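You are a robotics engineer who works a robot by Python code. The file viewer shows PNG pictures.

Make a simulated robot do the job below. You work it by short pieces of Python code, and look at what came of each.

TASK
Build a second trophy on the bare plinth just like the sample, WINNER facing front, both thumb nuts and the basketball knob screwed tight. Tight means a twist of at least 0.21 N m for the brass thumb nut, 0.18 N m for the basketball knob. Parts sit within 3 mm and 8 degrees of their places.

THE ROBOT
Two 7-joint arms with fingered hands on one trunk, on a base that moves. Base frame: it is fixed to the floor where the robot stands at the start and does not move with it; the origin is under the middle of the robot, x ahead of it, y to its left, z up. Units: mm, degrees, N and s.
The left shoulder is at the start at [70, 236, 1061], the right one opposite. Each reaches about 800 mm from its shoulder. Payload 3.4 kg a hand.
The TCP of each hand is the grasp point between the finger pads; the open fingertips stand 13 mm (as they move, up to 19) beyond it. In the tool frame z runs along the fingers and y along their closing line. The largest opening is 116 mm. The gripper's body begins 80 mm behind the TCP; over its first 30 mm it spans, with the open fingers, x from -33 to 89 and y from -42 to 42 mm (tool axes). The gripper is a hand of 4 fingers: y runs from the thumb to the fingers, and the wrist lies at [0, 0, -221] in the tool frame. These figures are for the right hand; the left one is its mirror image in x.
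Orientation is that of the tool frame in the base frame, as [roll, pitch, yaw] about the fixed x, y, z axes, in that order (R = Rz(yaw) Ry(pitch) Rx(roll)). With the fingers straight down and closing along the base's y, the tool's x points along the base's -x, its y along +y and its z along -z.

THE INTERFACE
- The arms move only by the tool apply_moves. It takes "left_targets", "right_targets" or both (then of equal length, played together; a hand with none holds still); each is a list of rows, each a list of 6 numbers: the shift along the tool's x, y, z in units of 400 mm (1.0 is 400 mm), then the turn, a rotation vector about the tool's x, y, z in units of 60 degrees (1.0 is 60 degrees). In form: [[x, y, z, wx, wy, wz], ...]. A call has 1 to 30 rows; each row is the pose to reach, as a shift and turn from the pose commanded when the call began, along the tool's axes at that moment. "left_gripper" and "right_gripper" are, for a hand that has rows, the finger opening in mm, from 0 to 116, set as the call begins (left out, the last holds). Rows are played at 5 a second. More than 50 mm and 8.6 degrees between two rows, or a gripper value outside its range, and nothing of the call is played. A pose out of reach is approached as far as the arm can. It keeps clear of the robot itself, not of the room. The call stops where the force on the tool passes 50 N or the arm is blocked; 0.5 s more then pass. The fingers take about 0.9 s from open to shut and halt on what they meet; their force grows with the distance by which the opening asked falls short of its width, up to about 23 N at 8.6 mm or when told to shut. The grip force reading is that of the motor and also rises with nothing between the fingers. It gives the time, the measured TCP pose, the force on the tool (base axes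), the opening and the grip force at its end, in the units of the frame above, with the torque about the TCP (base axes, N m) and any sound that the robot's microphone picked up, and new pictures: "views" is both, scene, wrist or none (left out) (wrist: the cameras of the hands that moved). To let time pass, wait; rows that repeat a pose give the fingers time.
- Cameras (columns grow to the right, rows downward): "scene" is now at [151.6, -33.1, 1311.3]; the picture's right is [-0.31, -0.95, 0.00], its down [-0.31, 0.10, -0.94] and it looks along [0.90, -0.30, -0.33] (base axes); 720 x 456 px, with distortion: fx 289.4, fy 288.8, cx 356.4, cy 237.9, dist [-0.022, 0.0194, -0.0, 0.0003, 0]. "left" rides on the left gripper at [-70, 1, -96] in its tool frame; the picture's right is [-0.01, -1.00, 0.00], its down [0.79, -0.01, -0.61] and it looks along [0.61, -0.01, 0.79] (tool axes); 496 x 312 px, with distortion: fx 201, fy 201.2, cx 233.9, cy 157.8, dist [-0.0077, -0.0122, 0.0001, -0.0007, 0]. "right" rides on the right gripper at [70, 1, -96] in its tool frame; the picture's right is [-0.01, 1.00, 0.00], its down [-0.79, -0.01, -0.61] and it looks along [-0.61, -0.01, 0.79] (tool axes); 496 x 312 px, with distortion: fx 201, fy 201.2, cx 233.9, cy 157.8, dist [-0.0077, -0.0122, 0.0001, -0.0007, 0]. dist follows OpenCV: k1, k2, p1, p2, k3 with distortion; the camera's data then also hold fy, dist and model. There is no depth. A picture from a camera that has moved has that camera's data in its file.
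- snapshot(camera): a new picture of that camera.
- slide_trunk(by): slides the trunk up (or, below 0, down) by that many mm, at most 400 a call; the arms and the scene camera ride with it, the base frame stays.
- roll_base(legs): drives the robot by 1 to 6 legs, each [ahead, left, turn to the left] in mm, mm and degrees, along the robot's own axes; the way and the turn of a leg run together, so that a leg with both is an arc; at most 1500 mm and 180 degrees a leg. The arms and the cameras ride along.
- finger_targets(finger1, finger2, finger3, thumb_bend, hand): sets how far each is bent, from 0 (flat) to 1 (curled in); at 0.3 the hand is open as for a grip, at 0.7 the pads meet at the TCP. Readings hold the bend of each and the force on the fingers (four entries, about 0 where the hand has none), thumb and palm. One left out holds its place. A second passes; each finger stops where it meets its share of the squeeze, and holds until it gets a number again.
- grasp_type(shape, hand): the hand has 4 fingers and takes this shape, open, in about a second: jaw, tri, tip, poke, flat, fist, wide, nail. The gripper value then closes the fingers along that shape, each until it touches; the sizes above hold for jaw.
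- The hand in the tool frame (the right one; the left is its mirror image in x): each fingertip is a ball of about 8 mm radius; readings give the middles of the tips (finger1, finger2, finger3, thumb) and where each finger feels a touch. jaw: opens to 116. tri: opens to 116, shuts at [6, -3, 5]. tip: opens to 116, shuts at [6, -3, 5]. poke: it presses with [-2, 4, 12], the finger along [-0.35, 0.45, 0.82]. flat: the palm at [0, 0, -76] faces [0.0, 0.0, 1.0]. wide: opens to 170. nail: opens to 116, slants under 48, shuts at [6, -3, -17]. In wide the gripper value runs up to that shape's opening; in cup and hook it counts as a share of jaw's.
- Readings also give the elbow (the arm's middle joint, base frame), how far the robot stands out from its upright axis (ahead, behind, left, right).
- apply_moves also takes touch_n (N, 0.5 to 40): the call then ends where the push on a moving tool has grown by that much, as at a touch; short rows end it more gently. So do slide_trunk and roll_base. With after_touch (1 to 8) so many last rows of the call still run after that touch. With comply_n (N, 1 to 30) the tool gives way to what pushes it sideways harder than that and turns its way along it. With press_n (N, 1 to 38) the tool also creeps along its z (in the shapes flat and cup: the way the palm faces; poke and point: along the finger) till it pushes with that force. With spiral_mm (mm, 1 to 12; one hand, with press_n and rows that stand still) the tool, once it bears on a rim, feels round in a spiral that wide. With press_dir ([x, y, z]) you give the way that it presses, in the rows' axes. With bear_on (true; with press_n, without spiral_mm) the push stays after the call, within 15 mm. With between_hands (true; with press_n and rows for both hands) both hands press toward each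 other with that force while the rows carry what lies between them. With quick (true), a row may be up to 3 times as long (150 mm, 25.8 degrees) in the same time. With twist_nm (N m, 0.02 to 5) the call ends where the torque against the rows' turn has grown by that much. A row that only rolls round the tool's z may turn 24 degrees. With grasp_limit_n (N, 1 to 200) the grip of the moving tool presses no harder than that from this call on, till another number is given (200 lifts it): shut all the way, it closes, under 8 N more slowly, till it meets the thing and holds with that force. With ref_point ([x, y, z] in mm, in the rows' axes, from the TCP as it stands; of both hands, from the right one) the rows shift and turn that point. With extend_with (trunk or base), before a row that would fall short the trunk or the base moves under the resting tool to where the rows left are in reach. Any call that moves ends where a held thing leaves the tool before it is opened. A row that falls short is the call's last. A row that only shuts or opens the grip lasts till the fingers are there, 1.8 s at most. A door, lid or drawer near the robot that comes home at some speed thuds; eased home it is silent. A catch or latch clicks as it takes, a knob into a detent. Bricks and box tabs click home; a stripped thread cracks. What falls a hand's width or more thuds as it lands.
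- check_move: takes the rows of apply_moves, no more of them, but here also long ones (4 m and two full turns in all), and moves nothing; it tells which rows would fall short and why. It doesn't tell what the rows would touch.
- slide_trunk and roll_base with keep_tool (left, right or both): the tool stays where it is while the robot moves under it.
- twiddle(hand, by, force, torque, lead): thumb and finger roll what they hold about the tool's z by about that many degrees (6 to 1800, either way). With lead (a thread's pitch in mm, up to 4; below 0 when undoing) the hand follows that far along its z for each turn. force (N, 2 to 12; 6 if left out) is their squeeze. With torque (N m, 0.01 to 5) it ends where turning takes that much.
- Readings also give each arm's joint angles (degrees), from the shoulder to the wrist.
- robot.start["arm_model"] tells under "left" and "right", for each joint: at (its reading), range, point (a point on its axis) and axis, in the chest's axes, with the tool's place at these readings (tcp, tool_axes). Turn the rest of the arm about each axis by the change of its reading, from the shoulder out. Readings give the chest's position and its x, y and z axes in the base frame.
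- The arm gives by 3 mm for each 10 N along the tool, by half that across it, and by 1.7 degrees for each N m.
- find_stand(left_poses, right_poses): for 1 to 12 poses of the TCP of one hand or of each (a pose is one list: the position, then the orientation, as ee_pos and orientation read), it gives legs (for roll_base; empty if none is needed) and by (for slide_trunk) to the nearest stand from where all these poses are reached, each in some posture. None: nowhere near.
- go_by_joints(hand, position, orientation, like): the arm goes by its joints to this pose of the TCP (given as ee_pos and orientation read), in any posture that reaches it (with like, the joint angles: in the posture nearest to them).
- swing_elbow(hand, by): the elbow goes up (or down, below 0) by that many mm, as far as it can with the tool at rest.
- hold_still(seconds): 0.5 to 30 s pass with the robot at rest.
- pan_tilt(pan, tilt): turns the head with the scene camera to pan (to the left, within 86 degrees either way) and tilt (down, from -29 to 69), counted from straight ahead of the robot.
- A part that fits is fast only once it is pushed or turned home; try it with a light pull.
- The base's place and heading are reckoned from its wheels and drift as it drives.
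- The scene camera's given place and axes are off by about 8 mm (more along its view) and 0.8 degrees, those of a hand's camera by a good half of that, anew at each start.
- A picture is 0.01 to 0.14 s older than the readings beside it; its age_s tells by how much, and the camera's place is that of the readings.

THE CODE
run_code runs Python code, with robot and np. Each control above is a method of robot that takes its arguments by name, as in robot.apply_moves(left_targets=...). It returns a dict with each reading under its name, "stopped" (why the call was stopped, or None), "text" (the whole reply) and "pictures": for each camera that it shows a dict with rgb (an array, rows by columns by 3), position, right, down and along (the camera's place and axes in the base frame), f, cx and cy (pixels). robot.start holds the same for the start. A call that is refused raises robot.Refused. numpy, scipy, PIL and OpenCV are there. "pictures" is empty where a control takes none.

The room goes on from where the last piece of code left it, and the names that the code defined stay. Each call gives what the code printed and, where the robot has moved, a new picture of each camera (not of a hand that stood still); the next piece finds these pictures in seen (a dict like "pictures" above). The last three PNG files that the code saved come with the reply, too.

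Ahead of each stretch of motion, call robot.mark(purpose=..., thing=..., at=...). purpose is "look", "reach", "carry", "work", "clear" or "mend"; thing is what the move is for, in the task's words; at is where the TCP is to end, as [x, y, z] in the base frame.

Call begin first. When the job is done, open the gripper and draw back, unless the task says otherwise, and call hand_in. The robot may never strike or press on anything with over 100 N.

Request:
begin()

```text
The code runs in /workdir/runs/start0.
time_s: 0.0
left_ee_pos: [523.4, 155.6, 1163.6]
left_orientation: [180.0, 0.0, -180.0]
left_wrist_force: [0.0, 0.8, -0.4]
left_ft_torque: [0.0, -0.01, 0.01]
left_width: 115.8
left_grasp_force: 0.1
left_shape: jaw
left_bend: [0.3, 0.3, 0.3, 0.3]
left_finger forces: [0.1, 0.0, 0.0, 0.0, 0.0, 0.1]
left_fingertips: [[-19.2, 66.5, 4.9], [18.8, 65.8, 5.1], [19.1, -65.9, 5.2], [-18.8, -66.5, 5.0]]
left_joint angles: [133.7, 11.8, -111.6, 40.6, -53.2, 115.1, -61.1]
left_elbow: [274.8, 269.6, 1243.5]
right_ee_pos: [409.3, -220.3, 1099.5]
right_orientation: [179.9, 0.0, 179.9]
right_wrist_force: [-0.2, 0.0, 0.8]
right_ft_torque: [-0.03, 0.0, 0.02]
right_width: 116.0
right_grasp_force: 0.1
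right_shape: jaw
right_bend: [0.3, 0.3, 0.3, 0.3]
right_finger forces: [0.0, 0.0, 0.0, 0.0, 0.0, 0.0]
right_fingertips: [[18.9, 65.5, 4.6], [-18.9, 66.3, 4.6], [-19.4, -66.7, 4.4], [19.1, -66.0, 4.9]]
right_joint angles: [126.2, 49.3, -87.8, 97.1, -60.9, 115.2, 144.8]
right_elbow: [231.5, -424.9, 1180.4]
trunk travel left (down, up): [-567.0, 373.0]
robot x, y, heading: [-3.9, 0.8, 0.1]
stands out: [619.0, 263.0, 338.0, 491.0]
chest position: [1.9, -1.0, 1059.1]
chest axes: [[1.0, 0.0, -0.0028], [0.0, 1.0, 0.0006], [0.0028, -0.0006, 1.0]]
head pan, tilt: [-18.3, 19.1]
at 0 s; pictures: scene, right, left
```

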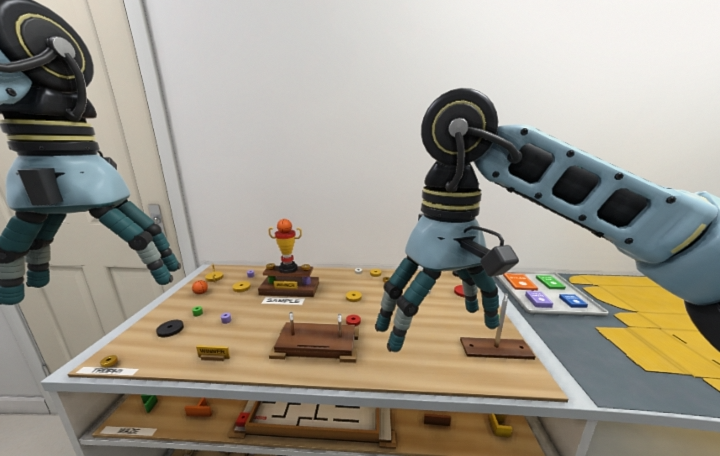

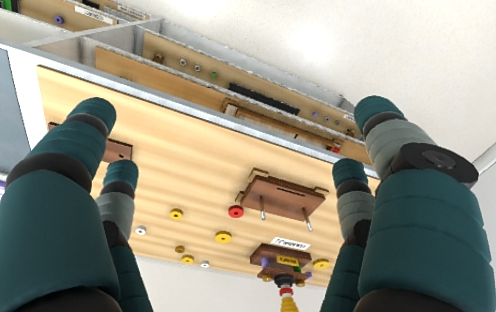

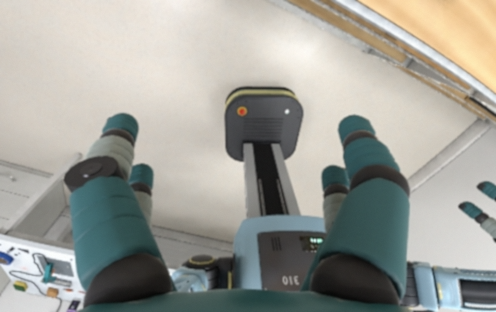

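```python
import numpy as np, cv2, json
from PIL import Image
from scipy.spatial.transform import Rotation as Rot
print(robot.start.keys())
for k,p in robot.start['pictures'].items():
    print(k, {a:(b if a!='rgb' else b.shape) for a,b in p.items()})
print(robot.start['arm_model'])
def crop(p, box, s, name):
    rgb = p['rgb'] if isinstance(p,dict) else p
    x0,y0,x1,y1=box
    im=Image.fromarray(rgb[y0:y1,x0:x1]).resize(((x1-x0)*s,(y1-y0)*s),Image.BICUBIC)
    im.save(name)
P0=robot.start['pictures']
crop(P0['scene'],(60,200,400,400),4,'a.png')
crop(P0['scene'],(330,240,620,420),4,'b.png')
crop(P0['right'],(90,130,350,312),5,'c.png')
```

```text
dict_keys(['stopped', 'text', 'time_s', 'left_ee_pos', 'left_orientation', 'left_wrist_force', 'left_ft_torque', 'left_width', 'left_grasp_force', 'left_shape', 'left_bend', 'left_finger forces', 'left_fingertips', 'left_joint angles', 'left_elbow', 'right_ee_pos', 'right_orientation', 'right_wrist_force', 'right_ft_torque', 'right_width', 'right_grasp_force', 'right_shape', 'right_bend', 'right_finger forces', 'right_fingertips', 'right_joint angles', 'right_elbow', 'trunk travel left (down, up)', 'robot x, y, heading', 'stands out', 'chest position', 'chest axes', 'head pan, tilt', 'pictures', 'arm_model'])
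scene {'position': array([ 151.6,  -33.1, 1311.3]), 'right': array([-3.139e-01, -9.495e-01,  4.000e-04]), 'down': array([-0.3139,  0.1034, -0.9438]), 'along': array([ 0.8961, -0.2964, -0.3305]), 'f': 289.4, 'cx': 356.4, 'cy': 237.9, 'fy': 288.8, 'dist': array([-0.022 ,  0.0194, -0.    ,  0.0003,  0.    ]), 'model': 'radial', 'age_s': 0.027, 'rgb': (456, 720, 3)}
right {'position': array([ 339. , -218.3, 1195.6]), 'right': array([ 9.9e-03,  1.0e+00, -9.0e-04]), 'down': array([ 0.7948, -0.0074,  0.6069]), 'along': array([ 0.6068, -0.0067, -0.7948]), 'f': 201.0, 'cx': 233.9, 'cy': 157.8, 'fy': 201.2, 'dist': array([-0.0077, -0.0122,  0.0001, -0.0007,  0.    ]), 'model': 'radial', 'age_s': 0.023, 'rgb': (312, 496, 3)}
left {'position': array([ 593.4,  155.9, 1259.5]), 'right': array([ 1.05e-02, -1.00e+00,  5.00e-04]), 'down': array([-0.7956, -0.0081,  0.6059]), 'along': array([-0.6058, -0.0067, -0.7956]), 'f': 201.0, 'cx': 233.9, 'cy': 157.8, 'fy': 201.2, 'dist': array([-0.0077, -0.0122,  0.0001, -0.0007,  0.    ]), 'model': 'radial', 'age_s': 0.029, 'rgb': (312, 496, 3)}
{'left': {'at': [133.72, 11.78, -111.58, 40.62, -53.2, 115.09, -61.07], 'range': [[-66.0, 170.0], [-23.0, 147.0], [-147.0, 147.0], [2.0, 144.0], [-164.0, 164.0], [-115.0, 115.0], [-172.0, 172.0]], 'point': [[67.0, 169.8, 0.2], [67.0, 236.7, 0.1], [124.9, 253.5, 55.8], [271.2, 266.5, 181.9], [352.6, 247.7, 239.1], [515.8, 157.4, 327.5], [516.1, 157.3, 272.5]], 'axis': [[0.0, -1.0, 0.0006], [-0.6932, 0.0004, 0.7207], [-0.7056, -0.2045, -0.6785], [0.5905, 0.3596, -0.7225], [-0.7906, 0.4375, -0.4284], [0.4835, 0.8753, 0.0017], [-0.005, 0.0008, 1.0]], 'slides': [False, False, False, False, False, False, False], 'tcp': [516.9, 157.2, 106.1], 'tool_axes': [[-1.0, -0.0002, -0.005], [-0.0002, 1.0, -0.0008], [0.005,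 -0.0008, -1.0]]}, 'right': {'at': [126.19, 49.28, -87.85, 97.07, -60.93, 115.22, 144.85], 'range': [[-66.0, 170.0], [-23.0, 147.0], [-147.0, 147.0], [2.0, 144.0], [-164.0, 164.0], [-115.0, 115.0], [-172.0, 172.0]], 'point': [[67.0, -168.6, 0.4], [67.0, -235.5, 0.4], [110.1, -297.7, 32.2], [227.6, -424.0, 120.0], [294.9, -371.4, 174.2], [402.0, -218.5, 262.5], [402.2, -218.6, 207.5]], 'axis': [[0.0, -1.0, 0.0006], [0.5928, -0.0005, -0.8054], [0.5254, -0.7577, 0.3871], [-0.6152, -0.024, 0.788], [0.5186, 0.7405, 0.4275], [-0.8179, 0.5754, -0.0045], [0.0046, -0.0013, -1.0]], 'slides': [False, False, False, False, False, False, False], 'tcp': [403.0, -218.8, 41.1], 'tool_axes': [[-1.0, -0.0005, -0.0046], [-0.0005, 1.0, -0.0013], [0.0046, -0.0013, -1.0]]}}
at 0 s; pictures: a.png, b.png, c.png
```

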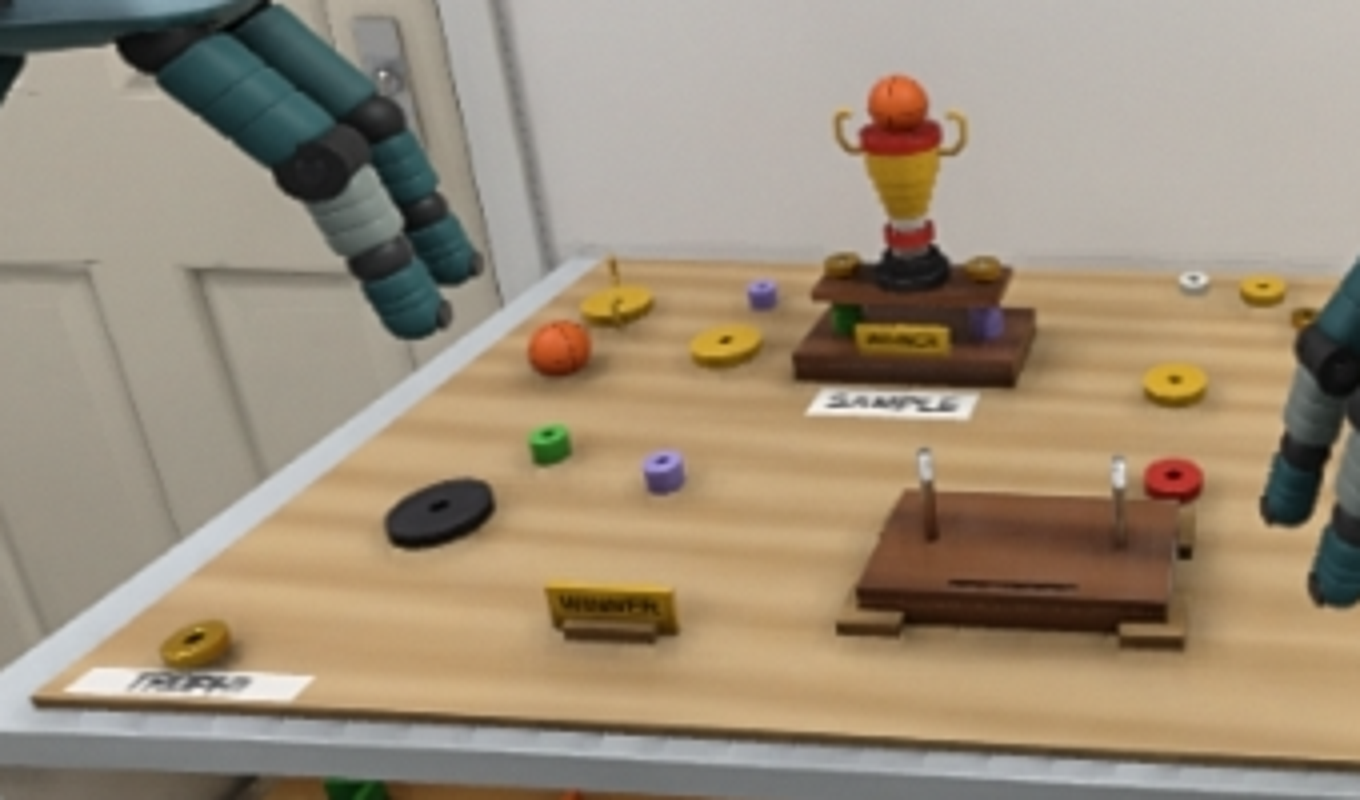

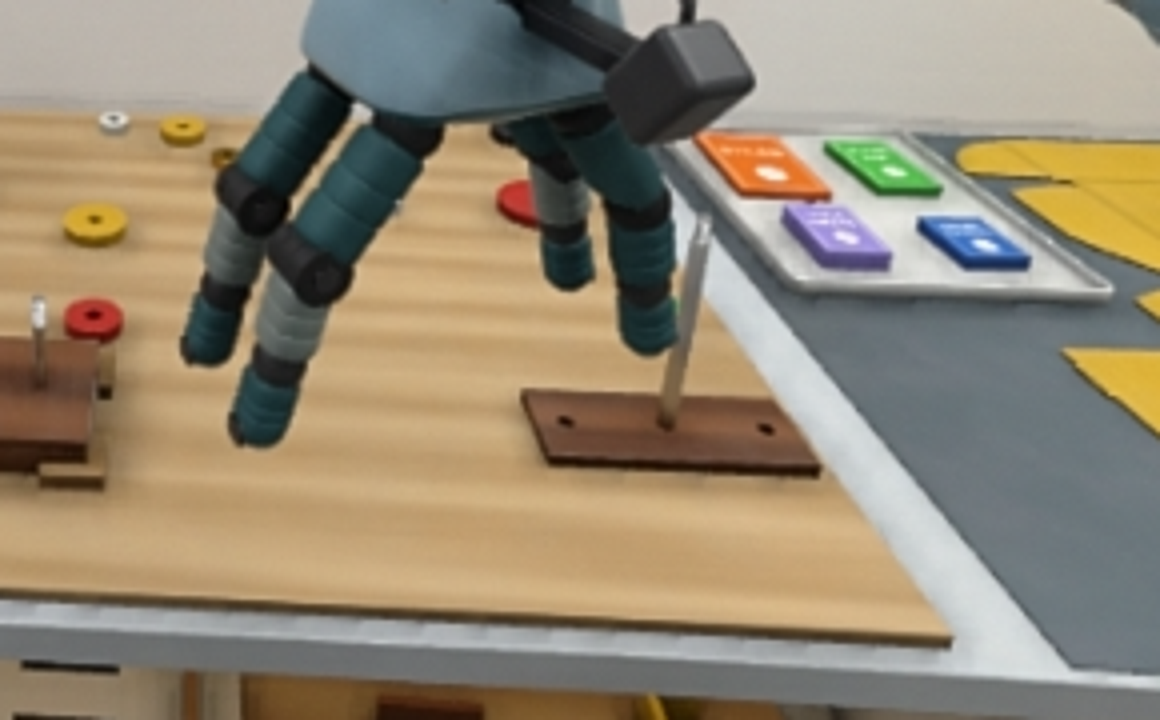

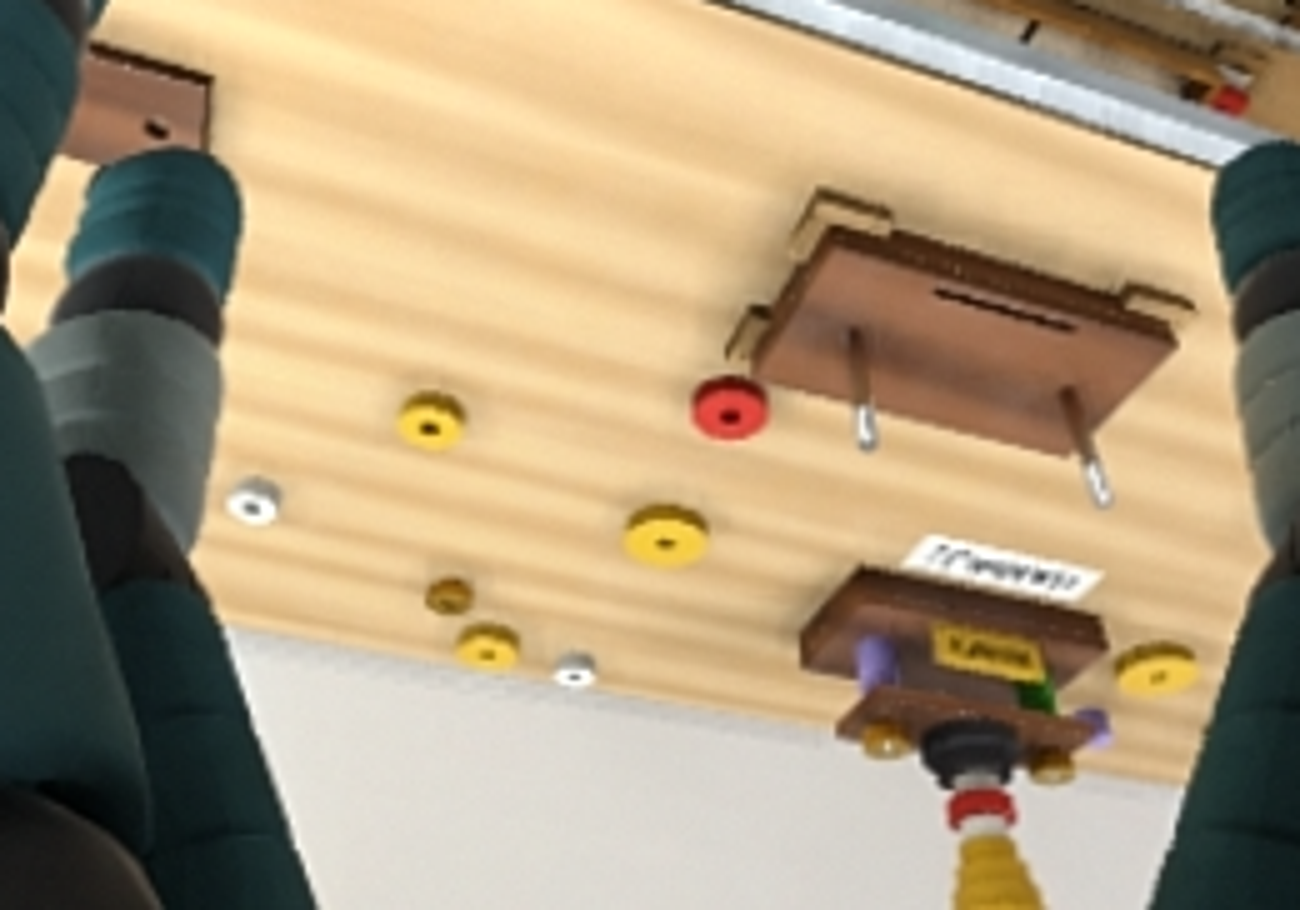

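```python
def Kof(p): return np.array([[p['f'],0,p['cx']],[0,p['fy'],p['cy']],[0,0,1.]])
def Rc(p): 
    R=np.array([p['right'],p['down'],p['along']],float).T
    u,s,vt=np.linalg.svd(R); return u@vt
def ray(p,uv):
    n=cv2.undistortPoints(np.array([[uv]],float),Kof(p),np.array(p['dist'],float))[0,0]
    d=Rc(p)@np.array([n[0],n[1],1.]); return d/np.linalg.norm(d)
def onz(p,uv,z):
    d=ray(p,uv); o=np.array(p['position'],float); return o+d*(z-o[2])/d[2]
def proj(p,X):
    X=np.atleast_2d(np.array(X,float)); Xc=(X-np.array(p['position']))@Rc(p)
    uv,_=cv2.projectPoints(Xc,np.zeros(3),np.zeros(3),Kof(p),np.array(p['dist'],float))
    return uv[:,0,:]
def tri(obs):
    A=np.zeros((3,3));b=np.zeros(3)
    for p,uv in obs:
        d=ray(p,uv);M=np.eye(3)-np.outer(d,d);A+=M;b+=M@np.array(p['position'])
    X=np.linalg.solve(A,b)
    return X,[np.round(proj(p,X)[0]-np.array(uv),1) for p,uv in obs]
def cu(box,s,x,y): return (box[0]+(x+.5)/s-.5, box[1]+(y+.5)/s-.5)
np.set_printoptions(precision=1,suppress=True,linewidth=160)
A=lambda x,y:cu((60,200),4,x,y); B=lambda x,y:cu((330,240),4,x,y); C=lambda x,y:cu((90,130),5,x,y)
S=P0['scene'];R=P0['right']
for n,a,c in [('red',A(1173,475),C(730,416)),('yel',A(1175,380),C(665,543)),('white',A(1193,278),C(574,676)),('yel far',A(1263,285),C(487,654)),('studL',A(924,452),C(1103,503)),('studR',A(1119,460),C(867,446)),('studLb',A(931,540),C(1068,390)),('studRb',A(1119,546),C(855,331)),('plFL',A(857,594),C(1177,343)),('plFR',A(1168,605),C(830,238)),('deckhole',B(566,421),C(156,129)),('yel L',A(726,341),C(1158,677))]:
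    print(n,*tri([(S,a),(R,c)]))
```

```text
red [ 743.5 -218.7  882.7] [array([-0.4, -1.4]), array([-0.1, -1.4])]
yel [ 850.  -254.6  885.8] [array([-0.1, -1.4]), array([ 0.1, -1.6])]
white [ 997.3 -318.5  890.3] [array([ 0.1, -1.1]), array([ 0.3, -1.3])]
yel far [ 962.7 -368.5  892.4] [array([ 0.1, -1.2]), array([ 0.4, -1.5])]
studL [704.1 -66.2 956.9] [array([-0.2, -1.7]), array([-0.2, -1.9])]
studR [ 669.7 -165.1  953.3] [array([-0.4, -1.7]), array([-0.2, -2. ])]
studLb [703.8 -65.4 899.9] [array([-0.3, -1.6]), array([-0.3, -1.6])]
studRb [ 669.8 -164.   895.7] [array([-0.4, -1. ]), array([-0.2, -1.1])]
plFL [673.6 -23.6 898.7] [array([-0.4, -1.9]), array([-0.4, -1.8])]
plFR [ 620.6 -177.1  890.7] [array([-0.3, -0.6]), array([-0.2, -0.7])]
deckhole [ 595.2 -464.9  848.9] [array([0.2, 0.1]), array([0.2, 0.1])]
yel L [995.8  53.3 894. ] [array([ 0.1, -1.3]), array([-0.1, -1.4])]
at 0 s; pictures: none, as the robot has not moved
```

```python
zt=872
pts={'boardFL':A(33,700),'boardFR':B(950,638),'boardBL':A(600,261),'boardF2':A(1350,762),'edgeL':A(0,735),'edgeR':B(1150,680),
'nutL':A(195,645),'blackbig':A(440,512),'green1':A(549,446),'purple1':A(663,475),'ball':A(560,365),'handle':A(617,307),'yelL':A(726,345),'purple2':A(762,298),'plate':A(612,635),'red':A(1173,482),'yel':A(1175,387),'white':A(1193,284),'yelfar':A(1263,292),'nutR':B(225,160),'redlid':B(530,205),'blk':B(505,135),'green2':B(672,315),'deck':B(667,428),'sampleFL':A(795,380),'sampleFR':A(1015,387)}
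th=np.radians(-19)
Rt=np.array([[np.cos(th),-np.sin(th),0],[np.sin(th),np.cos(th),0],[0,0,1]])
for n,uv in pts.items():
    X=onz(S,uv,zt); print(n,X,Rt.T@X)
for n,uv in {'yelsm':C(430,420),'white2':C(252,500),'nutR':C(449,595),'red':C(730,408)}.items():
    X=onz(R,uv,zt+8); print(n,X,Rt.T@X)
print(robot.start['text'])
Image.fromarray(S['rgb']).resize((1440,912),Image.BICUBIC).save('a.png')
crop(S,(250,205,325,305),10,'b.png')
```

```text
boardFL [751.  361.6 872. ] [592.4 586.4 872. ]
boardFR [ 402.4 -509.8  872. ] [ 546.4 -351.   872. ]
boardBL [1227.2  173.6  872. ] [1103.9  563.7  872. ]
boardF2 [ 514.3 -231.9  872. ] [561.8 -51.9 872. ]
edgeL [730.  363.3 872. ] [571.9 581.2 872. ]
edgeR [ 362.3 -570.2  872. ] [ 528.2 -421.2  872. ]
nutL [768.9 305.  872. ] [627.7 538.8 872. ]
blackbig [854.8 214.6 872. ] [738.3 481.2 872. ]
green1 [912.8 164.1 872. ] [809.6 452.3 872. ]
purple1 [853.8  88.5 872. ] [778.5 361.6 872. ]
ball [1029.9  175.7  872. ] [916.5 501.5 872. ]
handle [1121.9  147.   872. ] [1012.9  504.2  872. ]
yelL [1024.1   57.4  872. ] [949.6 387.7 872. ]
purple2 [1102.    31.8  872. ] [1031.6  388.9  872. ]
plate [708.4 100.9 872. ] [637.  326.1 872. ]
red [ 745.3 -220.1  872. ] [776.3  34.5 872. ]
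yel [ 855.3 -256.6  872. ] [892.2  35.8 872. ]
white [1014.1 -323.8  872. ] [1064.3   24.   872. ]
yelfar [ 980.5 -375.7  872. ] [1049.4  -36.   872. ]
nutR [ 921.9 -388.9  872. ] [998.3 -67.6 872. ]
redlid [ 782.1 -578.1  872. ] [ 927.7 -291.9  872. ]
blk [ 888.7 -633.9  872. ] [1046.6 -310.   872. ]
green2 [ 635.  -574.6  872. ] [ 787.5 -336.6  872. ]
deck [ 550.8 -492.4  872. ] [ 681.1 -286.3  872. ]
sampleFL [951.7   6.6 872. ] [897.7 316.1 872. ]
sampleFR [ 891.6 -145.9  872. ] [890.5 152.3 872. ]
yelsm [ 754.7 -369.   880. ] [ 833.7 -103.2  880. ]
white2 [ 823.9 -479.6  880. ] [ 935.2 -185.2  880. ]
nutR [ 923.9 -389.3  880. ] [1000.3  -67.3  880. ]
red [ 746.4 -218.4  880. ] [776.8  36.5 880. ]
time_s: 0.0
left_ee_pos: [523.4, 155.6, 1163.6]
left_orientation: [180.0, 0.0, -180.0]
left_wrist_force: [0.0, 0.8, -0.4]
left_ft_torque: [0.0, -0.01, 0.01]
left_width: 115.8
left_grasp_force: 0.1
left_shape: jaw
left_bend: [0.3, 0.3, 0.3, 0.3]
left_finger forces: [0.1, 0.0, 0.0, 0.0, 0.0, 0.1]
left_fingertips: [[-19.2, 66.5, 4.9], [18.8, 65.8, 5.1], [19.1, -65.9, 5.2], [-18.8, -66.5, 5.0]]
left_joint angles: [133.7, 11.8, -111.6, 40.6, -53.2, 115.1, -61.1]
left_elbow: [274.8, 269.6, 1243.5]
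right_ee_pos: [409.3, -220.3, 1099.5]
right_orientation: [179.9, 0.0, 179.9]
right_wrist_force: [-0.2, 0.0, 0.8]
right_ft_torque: [-0.03, 0.0, 0.02]
right_width: 116.0
right_grasp_force: 0.1
right_shape: jaw
right_bend: [0.3, 0.3, 0.3, 0.3]
right_finger forces: [0.0, 0.0, 0.0, 0.0, 0.0, 0.0]
right_fingertips: [[18.9, 65.5, 4.6], [-18.9, 66.3, 4.6], [-19.4, -66.7, 4.4], [19.1, -66.0, 4.9]]
right_joint angles: [126.2, 49.3, -87.8, 97.1, -60.9, 115.2, 144.8]
right_elbow: [231.5, -424.9, 1180.4]
trunk travel left (down, up): [-567.0, 373.0]
robot x, y, heading: [-3.9, 0.8, 0.1]
stands out: [619.0, 263.0, 338.0, 491.0]
chest position: [1.9, -1.0, 1059.1]
chest axes: [[1.0, 0.0, -0.0028], [0.0, 1.0, 0.0006], [0.0028, -0.0006, 1.0]]
head pan, tilt: [-18.3, 19.1]
at 0 s; pictures: a.png, b.png
```

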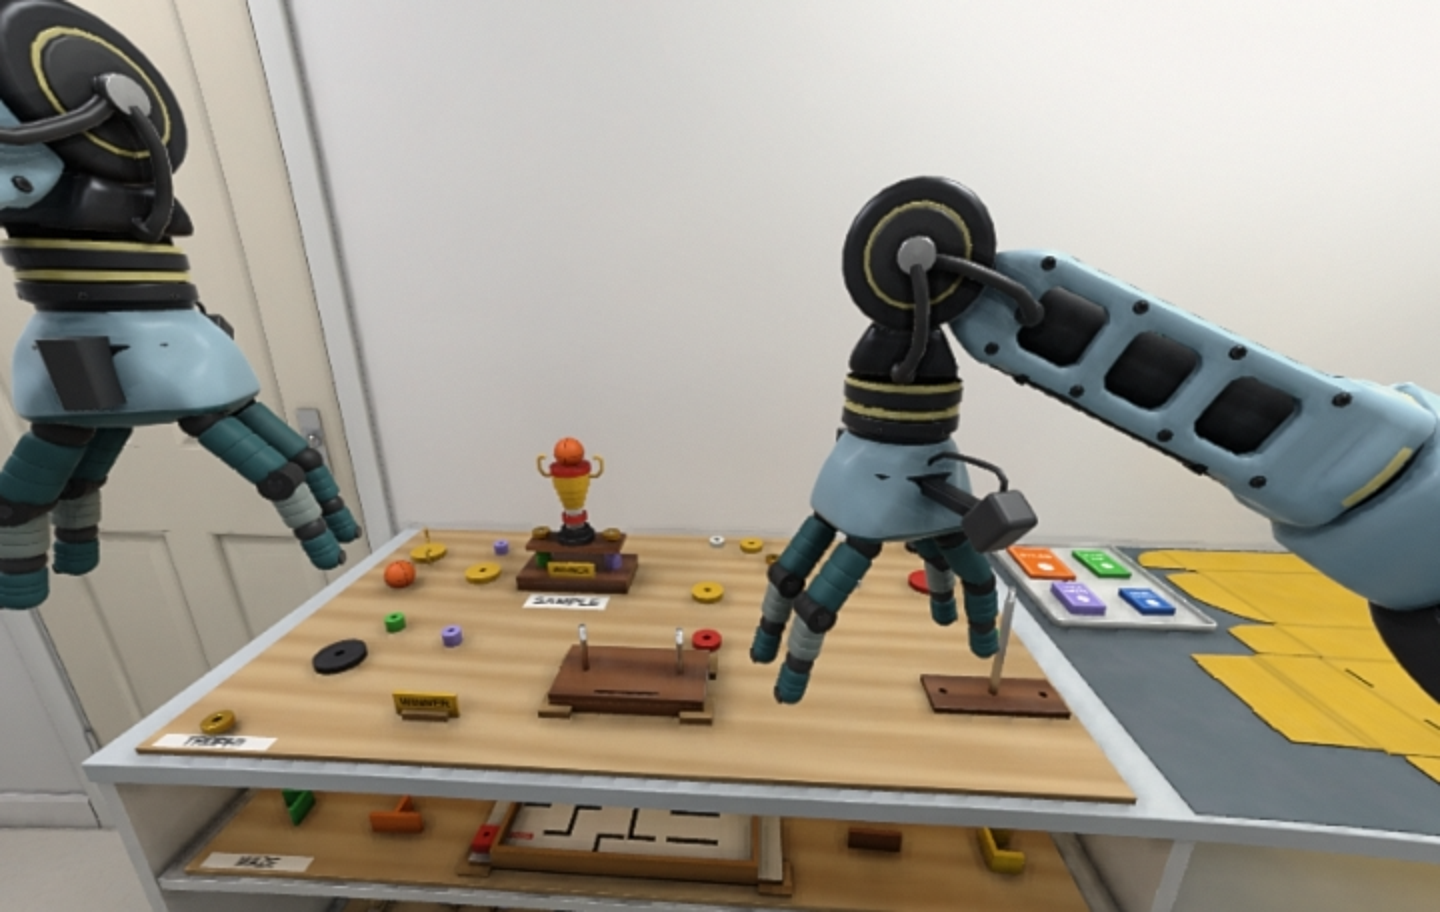

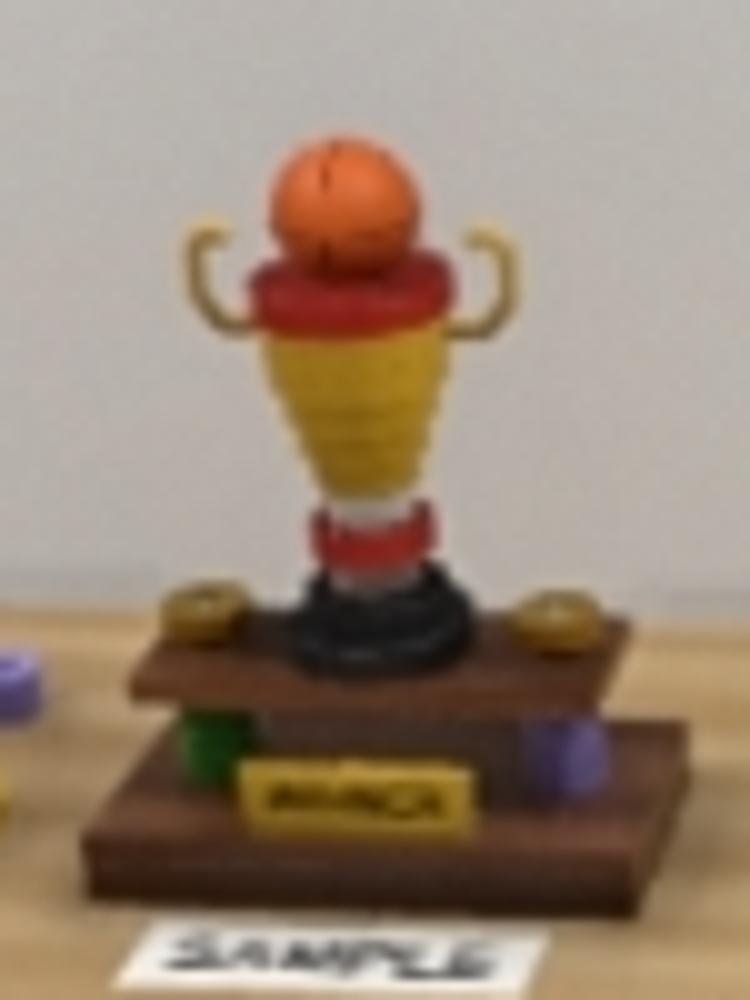

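```python
import time
L=P0['left']
crop(L,(200,70,330,200),6,'a.png')
for uv in [(262,87),(232,92),(296,92),(225,140),(302,120)]:
    print(uv,[onz(L,uv,z) for z in (0,100,200,300)])
def ori(R): return Rot.from_matrix(R).as_euler('xyz',degrees=True)
def Rm(o): return Rot.from_euler('xyz',o,degrees=True).as_matrix()
for name,X in [('white',[1014,-324,885]),('blk',[889,-634,885]),('plinth',[680,-115,1100])]:
    try:
        r=robot.find_stand(right_poses=[X+[180,0,160]]); print(name,r)
    except Exception as e: print(name,e)
print([m for m in dir(robot) if not m.startswith('_')])
```

```text
(262, 87) [array([189.1, -23.8,   0. ]), array([221.2,  -9.6, 100. ]), array([253.3,   4.7, 200. ]), array([285.4,  19. , 300. ])]
(232, 92) [array([155.6, 162.6,   0. ]), array([190.4, 162.1, 100. ]), array([225.2, 161.6, 200. ]), array([259.9, 161. , 300. ])]
(296, 92) [array([ 160.5, -241.9,    0. ]), array([ 194.9, -210.3,  100. ]), array([ 229.2, -178.7,  200. ]), array([ 263.6, -147.1,  300. ])]
(225, 140) [array([-201.4,  212.6,    0. ]), array([-138.3,  208.1,  100. ]), array([-75.2, 203.6, 200. ]), array([-12.1, 199.1, 300. ])]
(302, 120) [array([ -33.2, -321.5,    0. ]), array([  16.5, -283.6,  100. ]), array([  66.3, -245.7,  200. ]), array([ 116. , -207.8,  300. ])]
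white {'stopped': None, 'text': 'legs: [[300.0, 0.0, 0.0], [0.0, 0.0, 60.0]]\nby: 0.0', 'legs': [[300.0, 0.0, 0.0], [0.0, 0.0, 60.0]], 'by': 0.0, 'pictures': {}}
blk {'stopped': None, 'text': 'legs: [[225.0, -225.0, 0.0], [0.0, 0.0, 30.0]]\nby: 0.0', 'legs': [[225.0, -225.0, 0.0], [0.0, 0.0, 30.0]], 'by': 0.0, 'pictures': {}}
plinth {'stopped': None, 'text': 'legs: [[225.0, 75.0, 0.0]]\nby: 0.0', 'legs': [[225.0, 75.0, 0.0]], 'by': 0.0, 'pictures': {}}
['Refused', 'start']
at 0 s; pictures: scene, a.png
```

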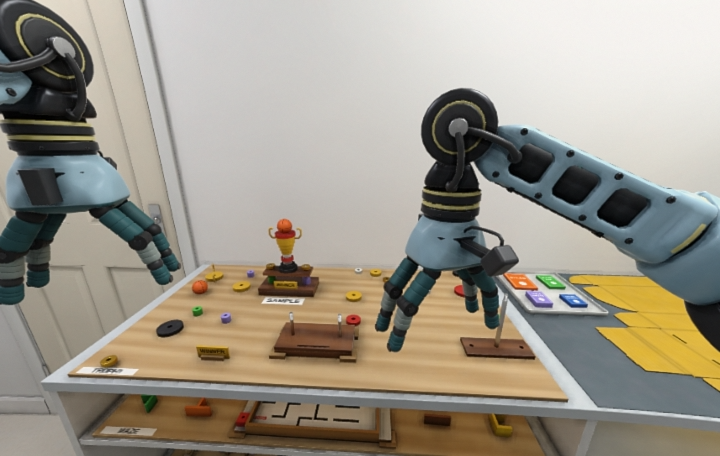

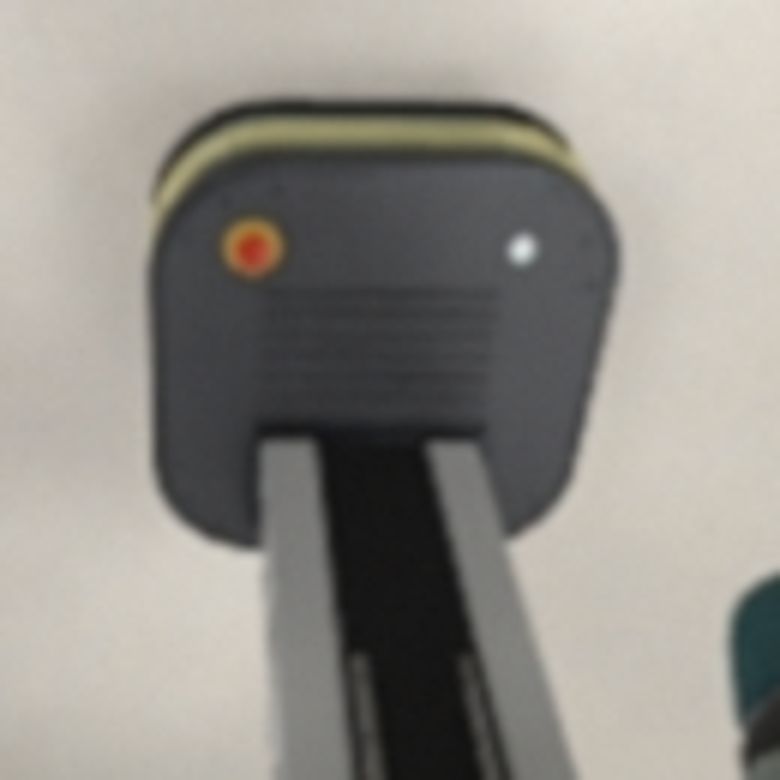

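```python
LOG=[]
def keep(r,tag=''):
    LOG.append((tag,r)); return r
def show(r,keys=('robot x, y, heading','chest position','head pan, tilt')):
    print('stopped:',r['stopped'],{k:r[k] for k in keys if k in r})
robot.mark(purpose='look',thing='sample trophy and parts',at=[409,-220,1100])
r=keep(robot.pan_tilt(pan=0,tilt=36),'pan0'); S1=r['pictures']['scene']; show(r)
robot.mark(purpose='reach',thing='bare plinth',at=[600,-318,1100])
r=keep(robot.roll_base(legs=[[289,94,-21.6]]),'drive'); S2=r['pictures']['scene']; print(r['text'])
R2=robot.snapshot(camera='right')['pictures']['right']; L2=robot.snapshot(camera='left')['pictures']['left']
Image.fromarray(S2['rgb']).resize((1440,912),Image.BICUBIC).save('a.png')
Image.fromarray(R2['rgb'][::-1,::-1]).resize((1488,936),Image.BICUBIC).save('b.png')
Image.fromarray(L2['rgb']).resize((1488,936),Image.BICUBIC).save('c.png')
```

```text
stopped: None {'robot x, y, heading': [-3.9, 0.8, 0.1], 'chest position': [1.9, -1.0, 1059.1], 'head pan, tilt': [0.0, 36.1]}
time_s: 3.9
left_ee_pos: [845.9, -1.0, 1162.2]
left_orientation: [179.9, -0.2, 159.2]
left_wrist_force: [0.0, -0.3, -0.3]
left_ft_torque: [0.03, -0.01, 0.02]
left_width: 115.8
left_grasp_force: 0.0
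left_shape: jaw
left_bend: [0.3, 0.3, 0.3, 0.3]
left_finger forces: [0.0, 0.0, 0.1, 0.0, 0.1, 0.0]
left_fingertips: [[-19.2, 66.5, 4.9], [18.8, 65.8, 5.1], [19.1, -65.9, 5.2], [-18.8, -66.5, 5.0]]
left_joint angles: [133.6, 11.6, -111.6, 40.4, -53.2, 115.2, -61.2]
left_elbow: [652.1, 191.2, 1242.4]
right_ee_pos: [603.3, -311.7, 1098.7]
right_orientation: [180.0, -0.2, 159.1]
right_wrist_force: [-0.1, 0.6, -0.3]
right_ft_torque: [-0.01, -0.01, 0.04]
right_width: 116.0
right_grasp_force: 0.1
right_shape: jaw
right_bend: [0.3, 0.3, 0.3, 0.3]
right_finger forces: [0.0, 0.1, 0.0, 0.0, 0.0, 0.1]
right_fingertips: [[18.9, 65.5, 4.6], [-18.9, 66.3, 4.6], [-19.4, -66.7, 4.4], [19.1, -66.0, 4.9]]
right_joint angles: [126.1, 49.3, -87.9, 97.0, -60.9, 115.3, 144.8]
right_elbow: [365.3, -436.7, 1177.4]
trunk travel left (down, up): [-567.0, 373.0]
robot x, y, heading: [298.3, 39.9, -21.0]
stands out: [620.0, 263.0, 338.0, 491.0]
chest position: [302.4, 38.3, 1061.3]
chest axes: [[0.9346, -0.3558, -0.0038], [0.3558, 0.9346, 0.0004], [0.0033, -0.0018, 1.0]]
head pan, tilt: [0.0, 36.1]
at 4 s; pictures: scene, right, left, a.png, b.png, c.png
```

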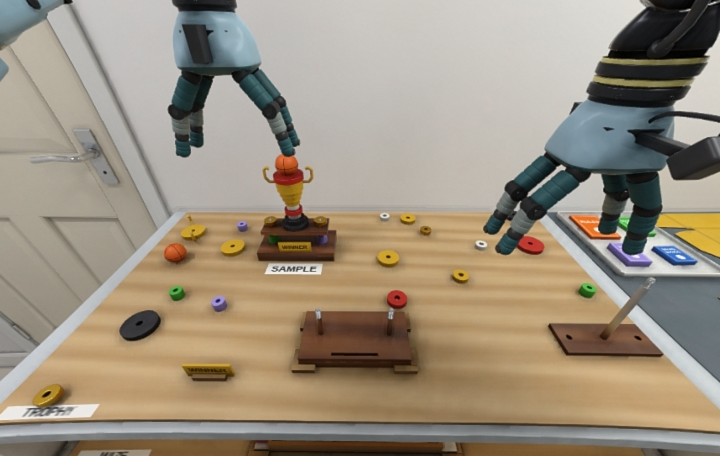

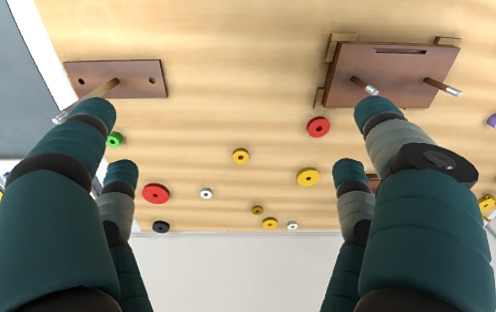

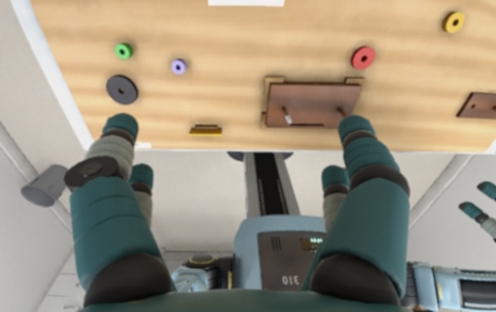

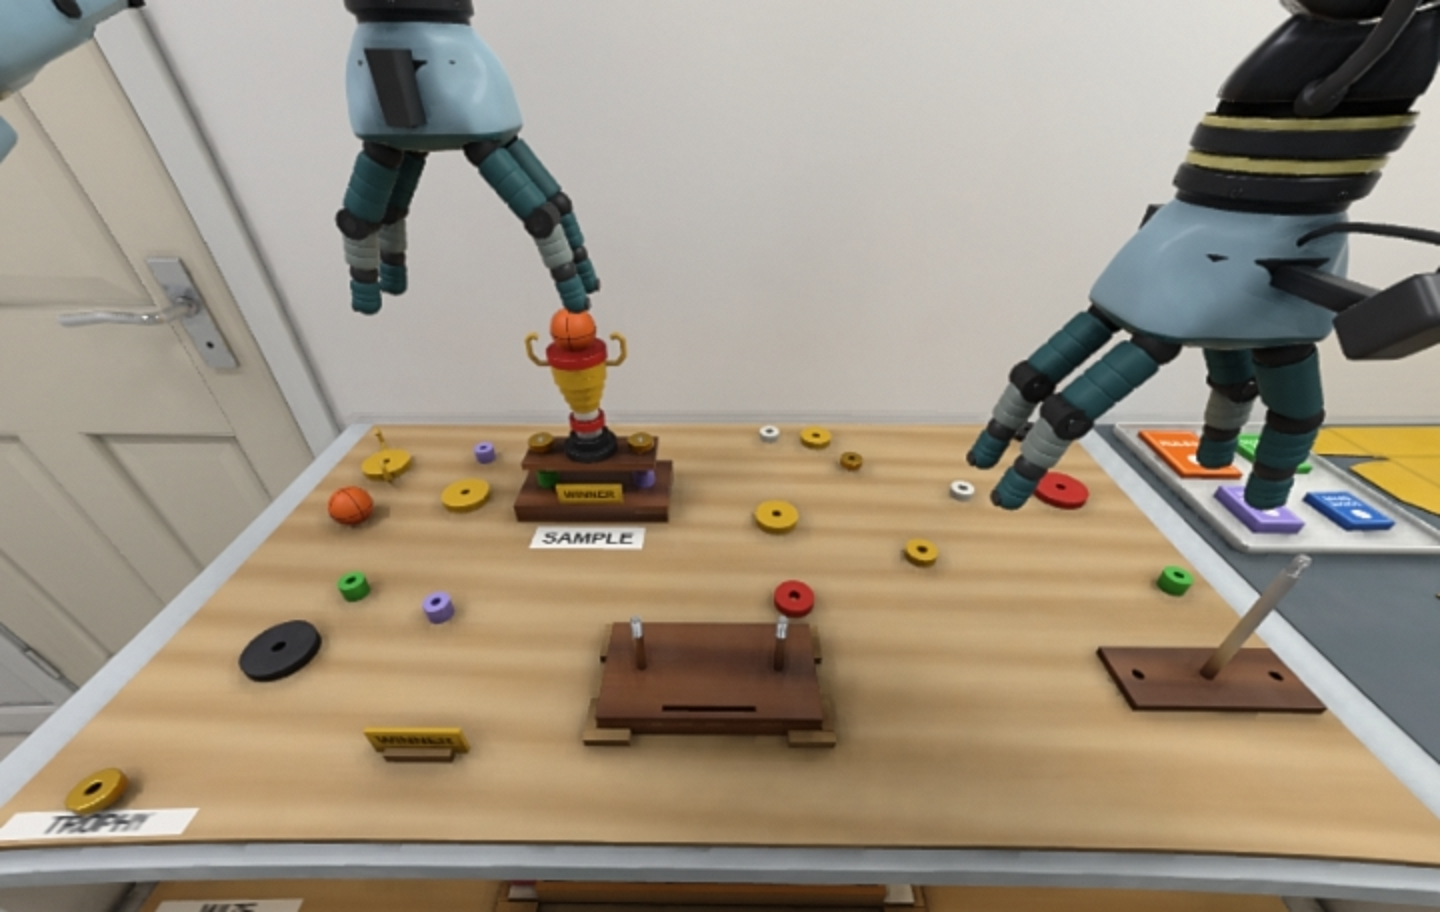

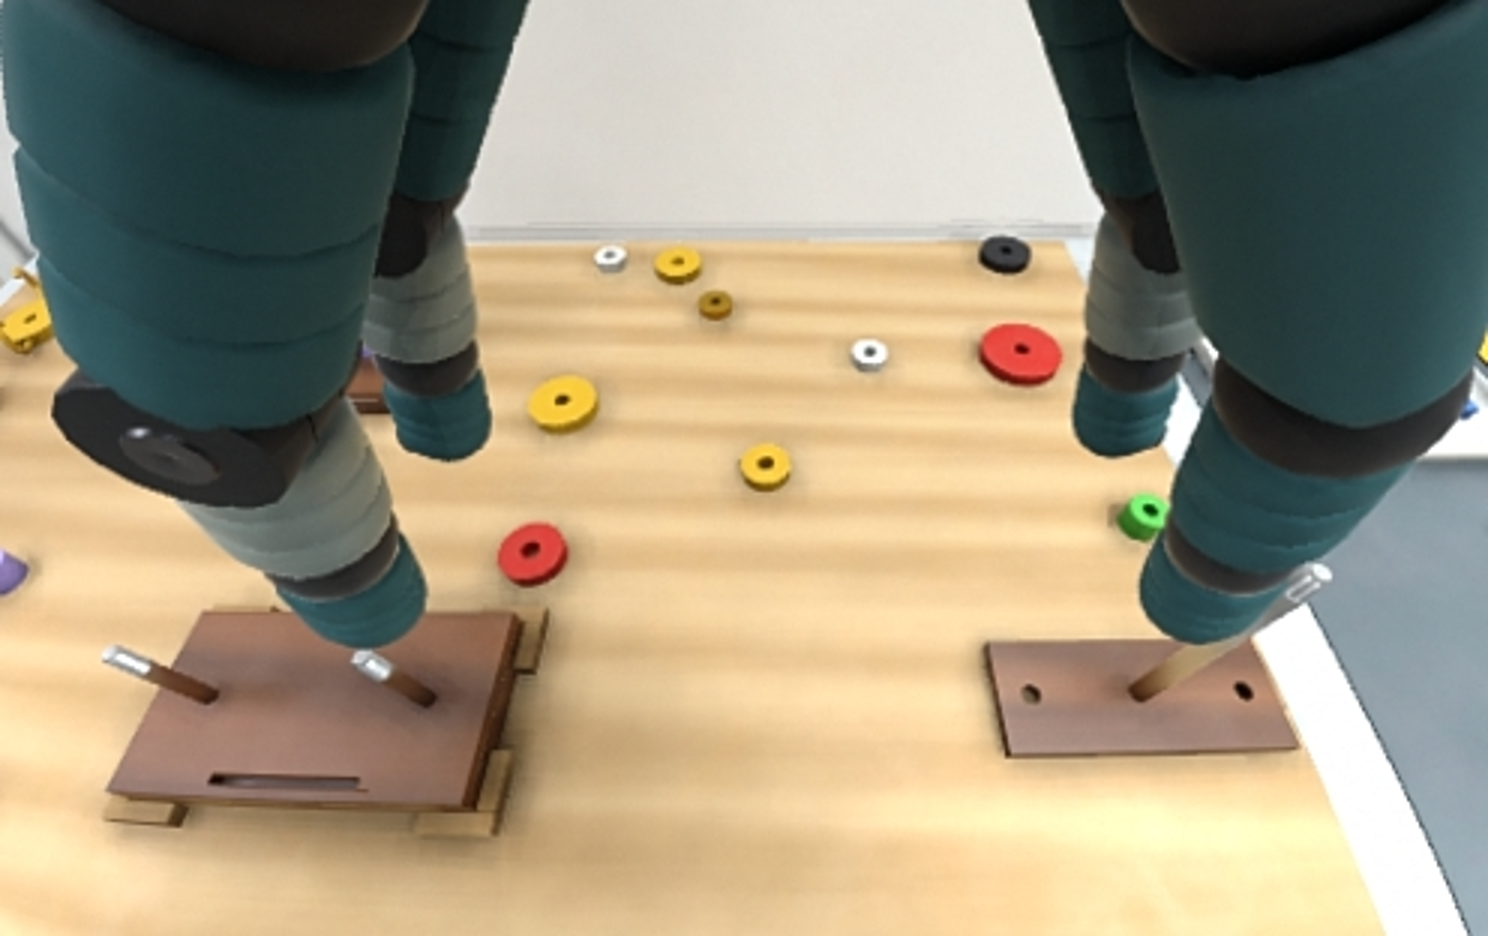

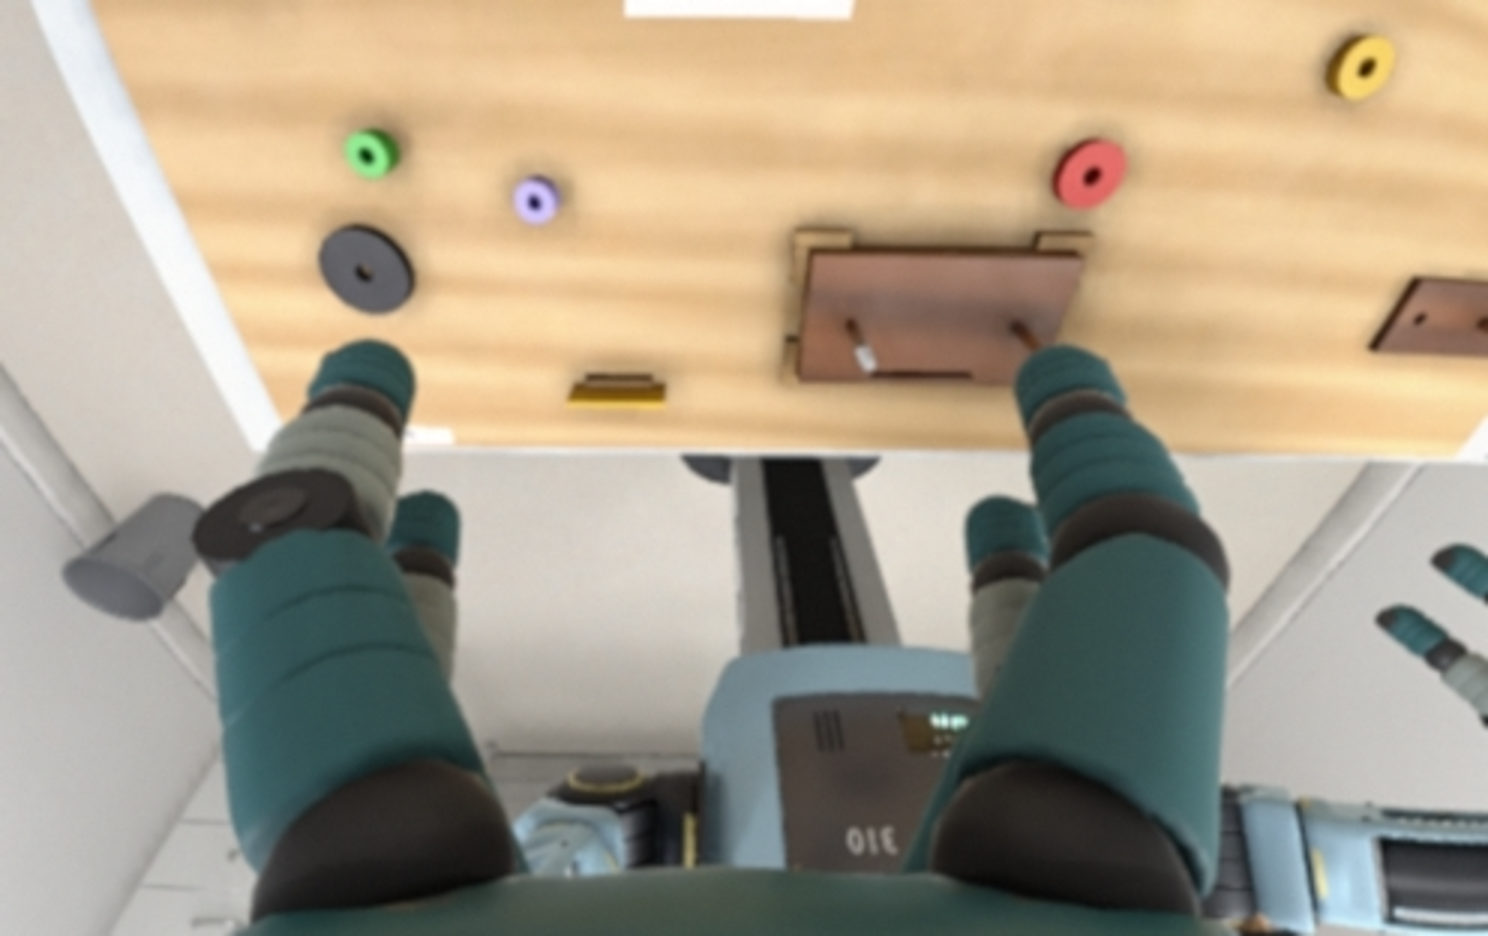

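```python
def cropg(p, box, s, name, grid=10, marks=None, gamma=1.0, flip=False):
    rgb = p['rgb'] if isinstance(p,dict) else p
    x0,y0,x1,y1=box
    a=rgb[y0:y1,x0:x1]
    if gamma!=1: a=(255*(a/255.)**gamma).astype(np.uint8)
    im=np.array(Image.fromarray(a).resize(((x1-x0)*s,(y1-y0)*s),Image.BICUBIC))
    if marks is not None:
        for m in marks:
            m=np.atleast_2d(m); q=(m-[x0,y0]+.5)*s-.5
            if len(q)==1: cv2.drawMarker(im,tuple(int(round(v)) for v in q[0]),(0,255,255),cv2.MARKER_CROSS,9,1)
            else: cv2.polylines(im,[np.round(q*16).astype(np.int32)],False,(0,255,255),1,cv2.LINE_AA,4)
    if grid:
        for x in range((x0//grid+1)*grid,x1,grid):
            X=int((x-x0+.5)*s); cv2.line(im,(X,0),(X,8),(0,0,255),1)
            if x%(2*grid)==0: cv2.putText(im,str(x),(X-12,20),0,0.4,(0,0,255),1)
        for y in range((y0//grid+1)*grid,y1,grid):
            Y=int((y-y0+.5)*s); cv2.line(im,(0,Y),(8,Y),(0,0,255),1)
            if y%(2*grid)==0: cv2.putText(im,str(y),(10,Y+4),0,0.4,(0,0,255),1)
    if name: Image.fromarray(im).save(name)
    return im
cropg(S2,(150,145,350,285),7,'a.png',gamma=0.8)
cropg(S2,(275,280,435,385),8,'b.png',gamma=0.8)
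Image.fromarray(S1['rgb']).resize((1440,912),Image.BICUBIC).save('c.png')
```

```text
at 4 s; pictures: a.png, b.png, c.png
```

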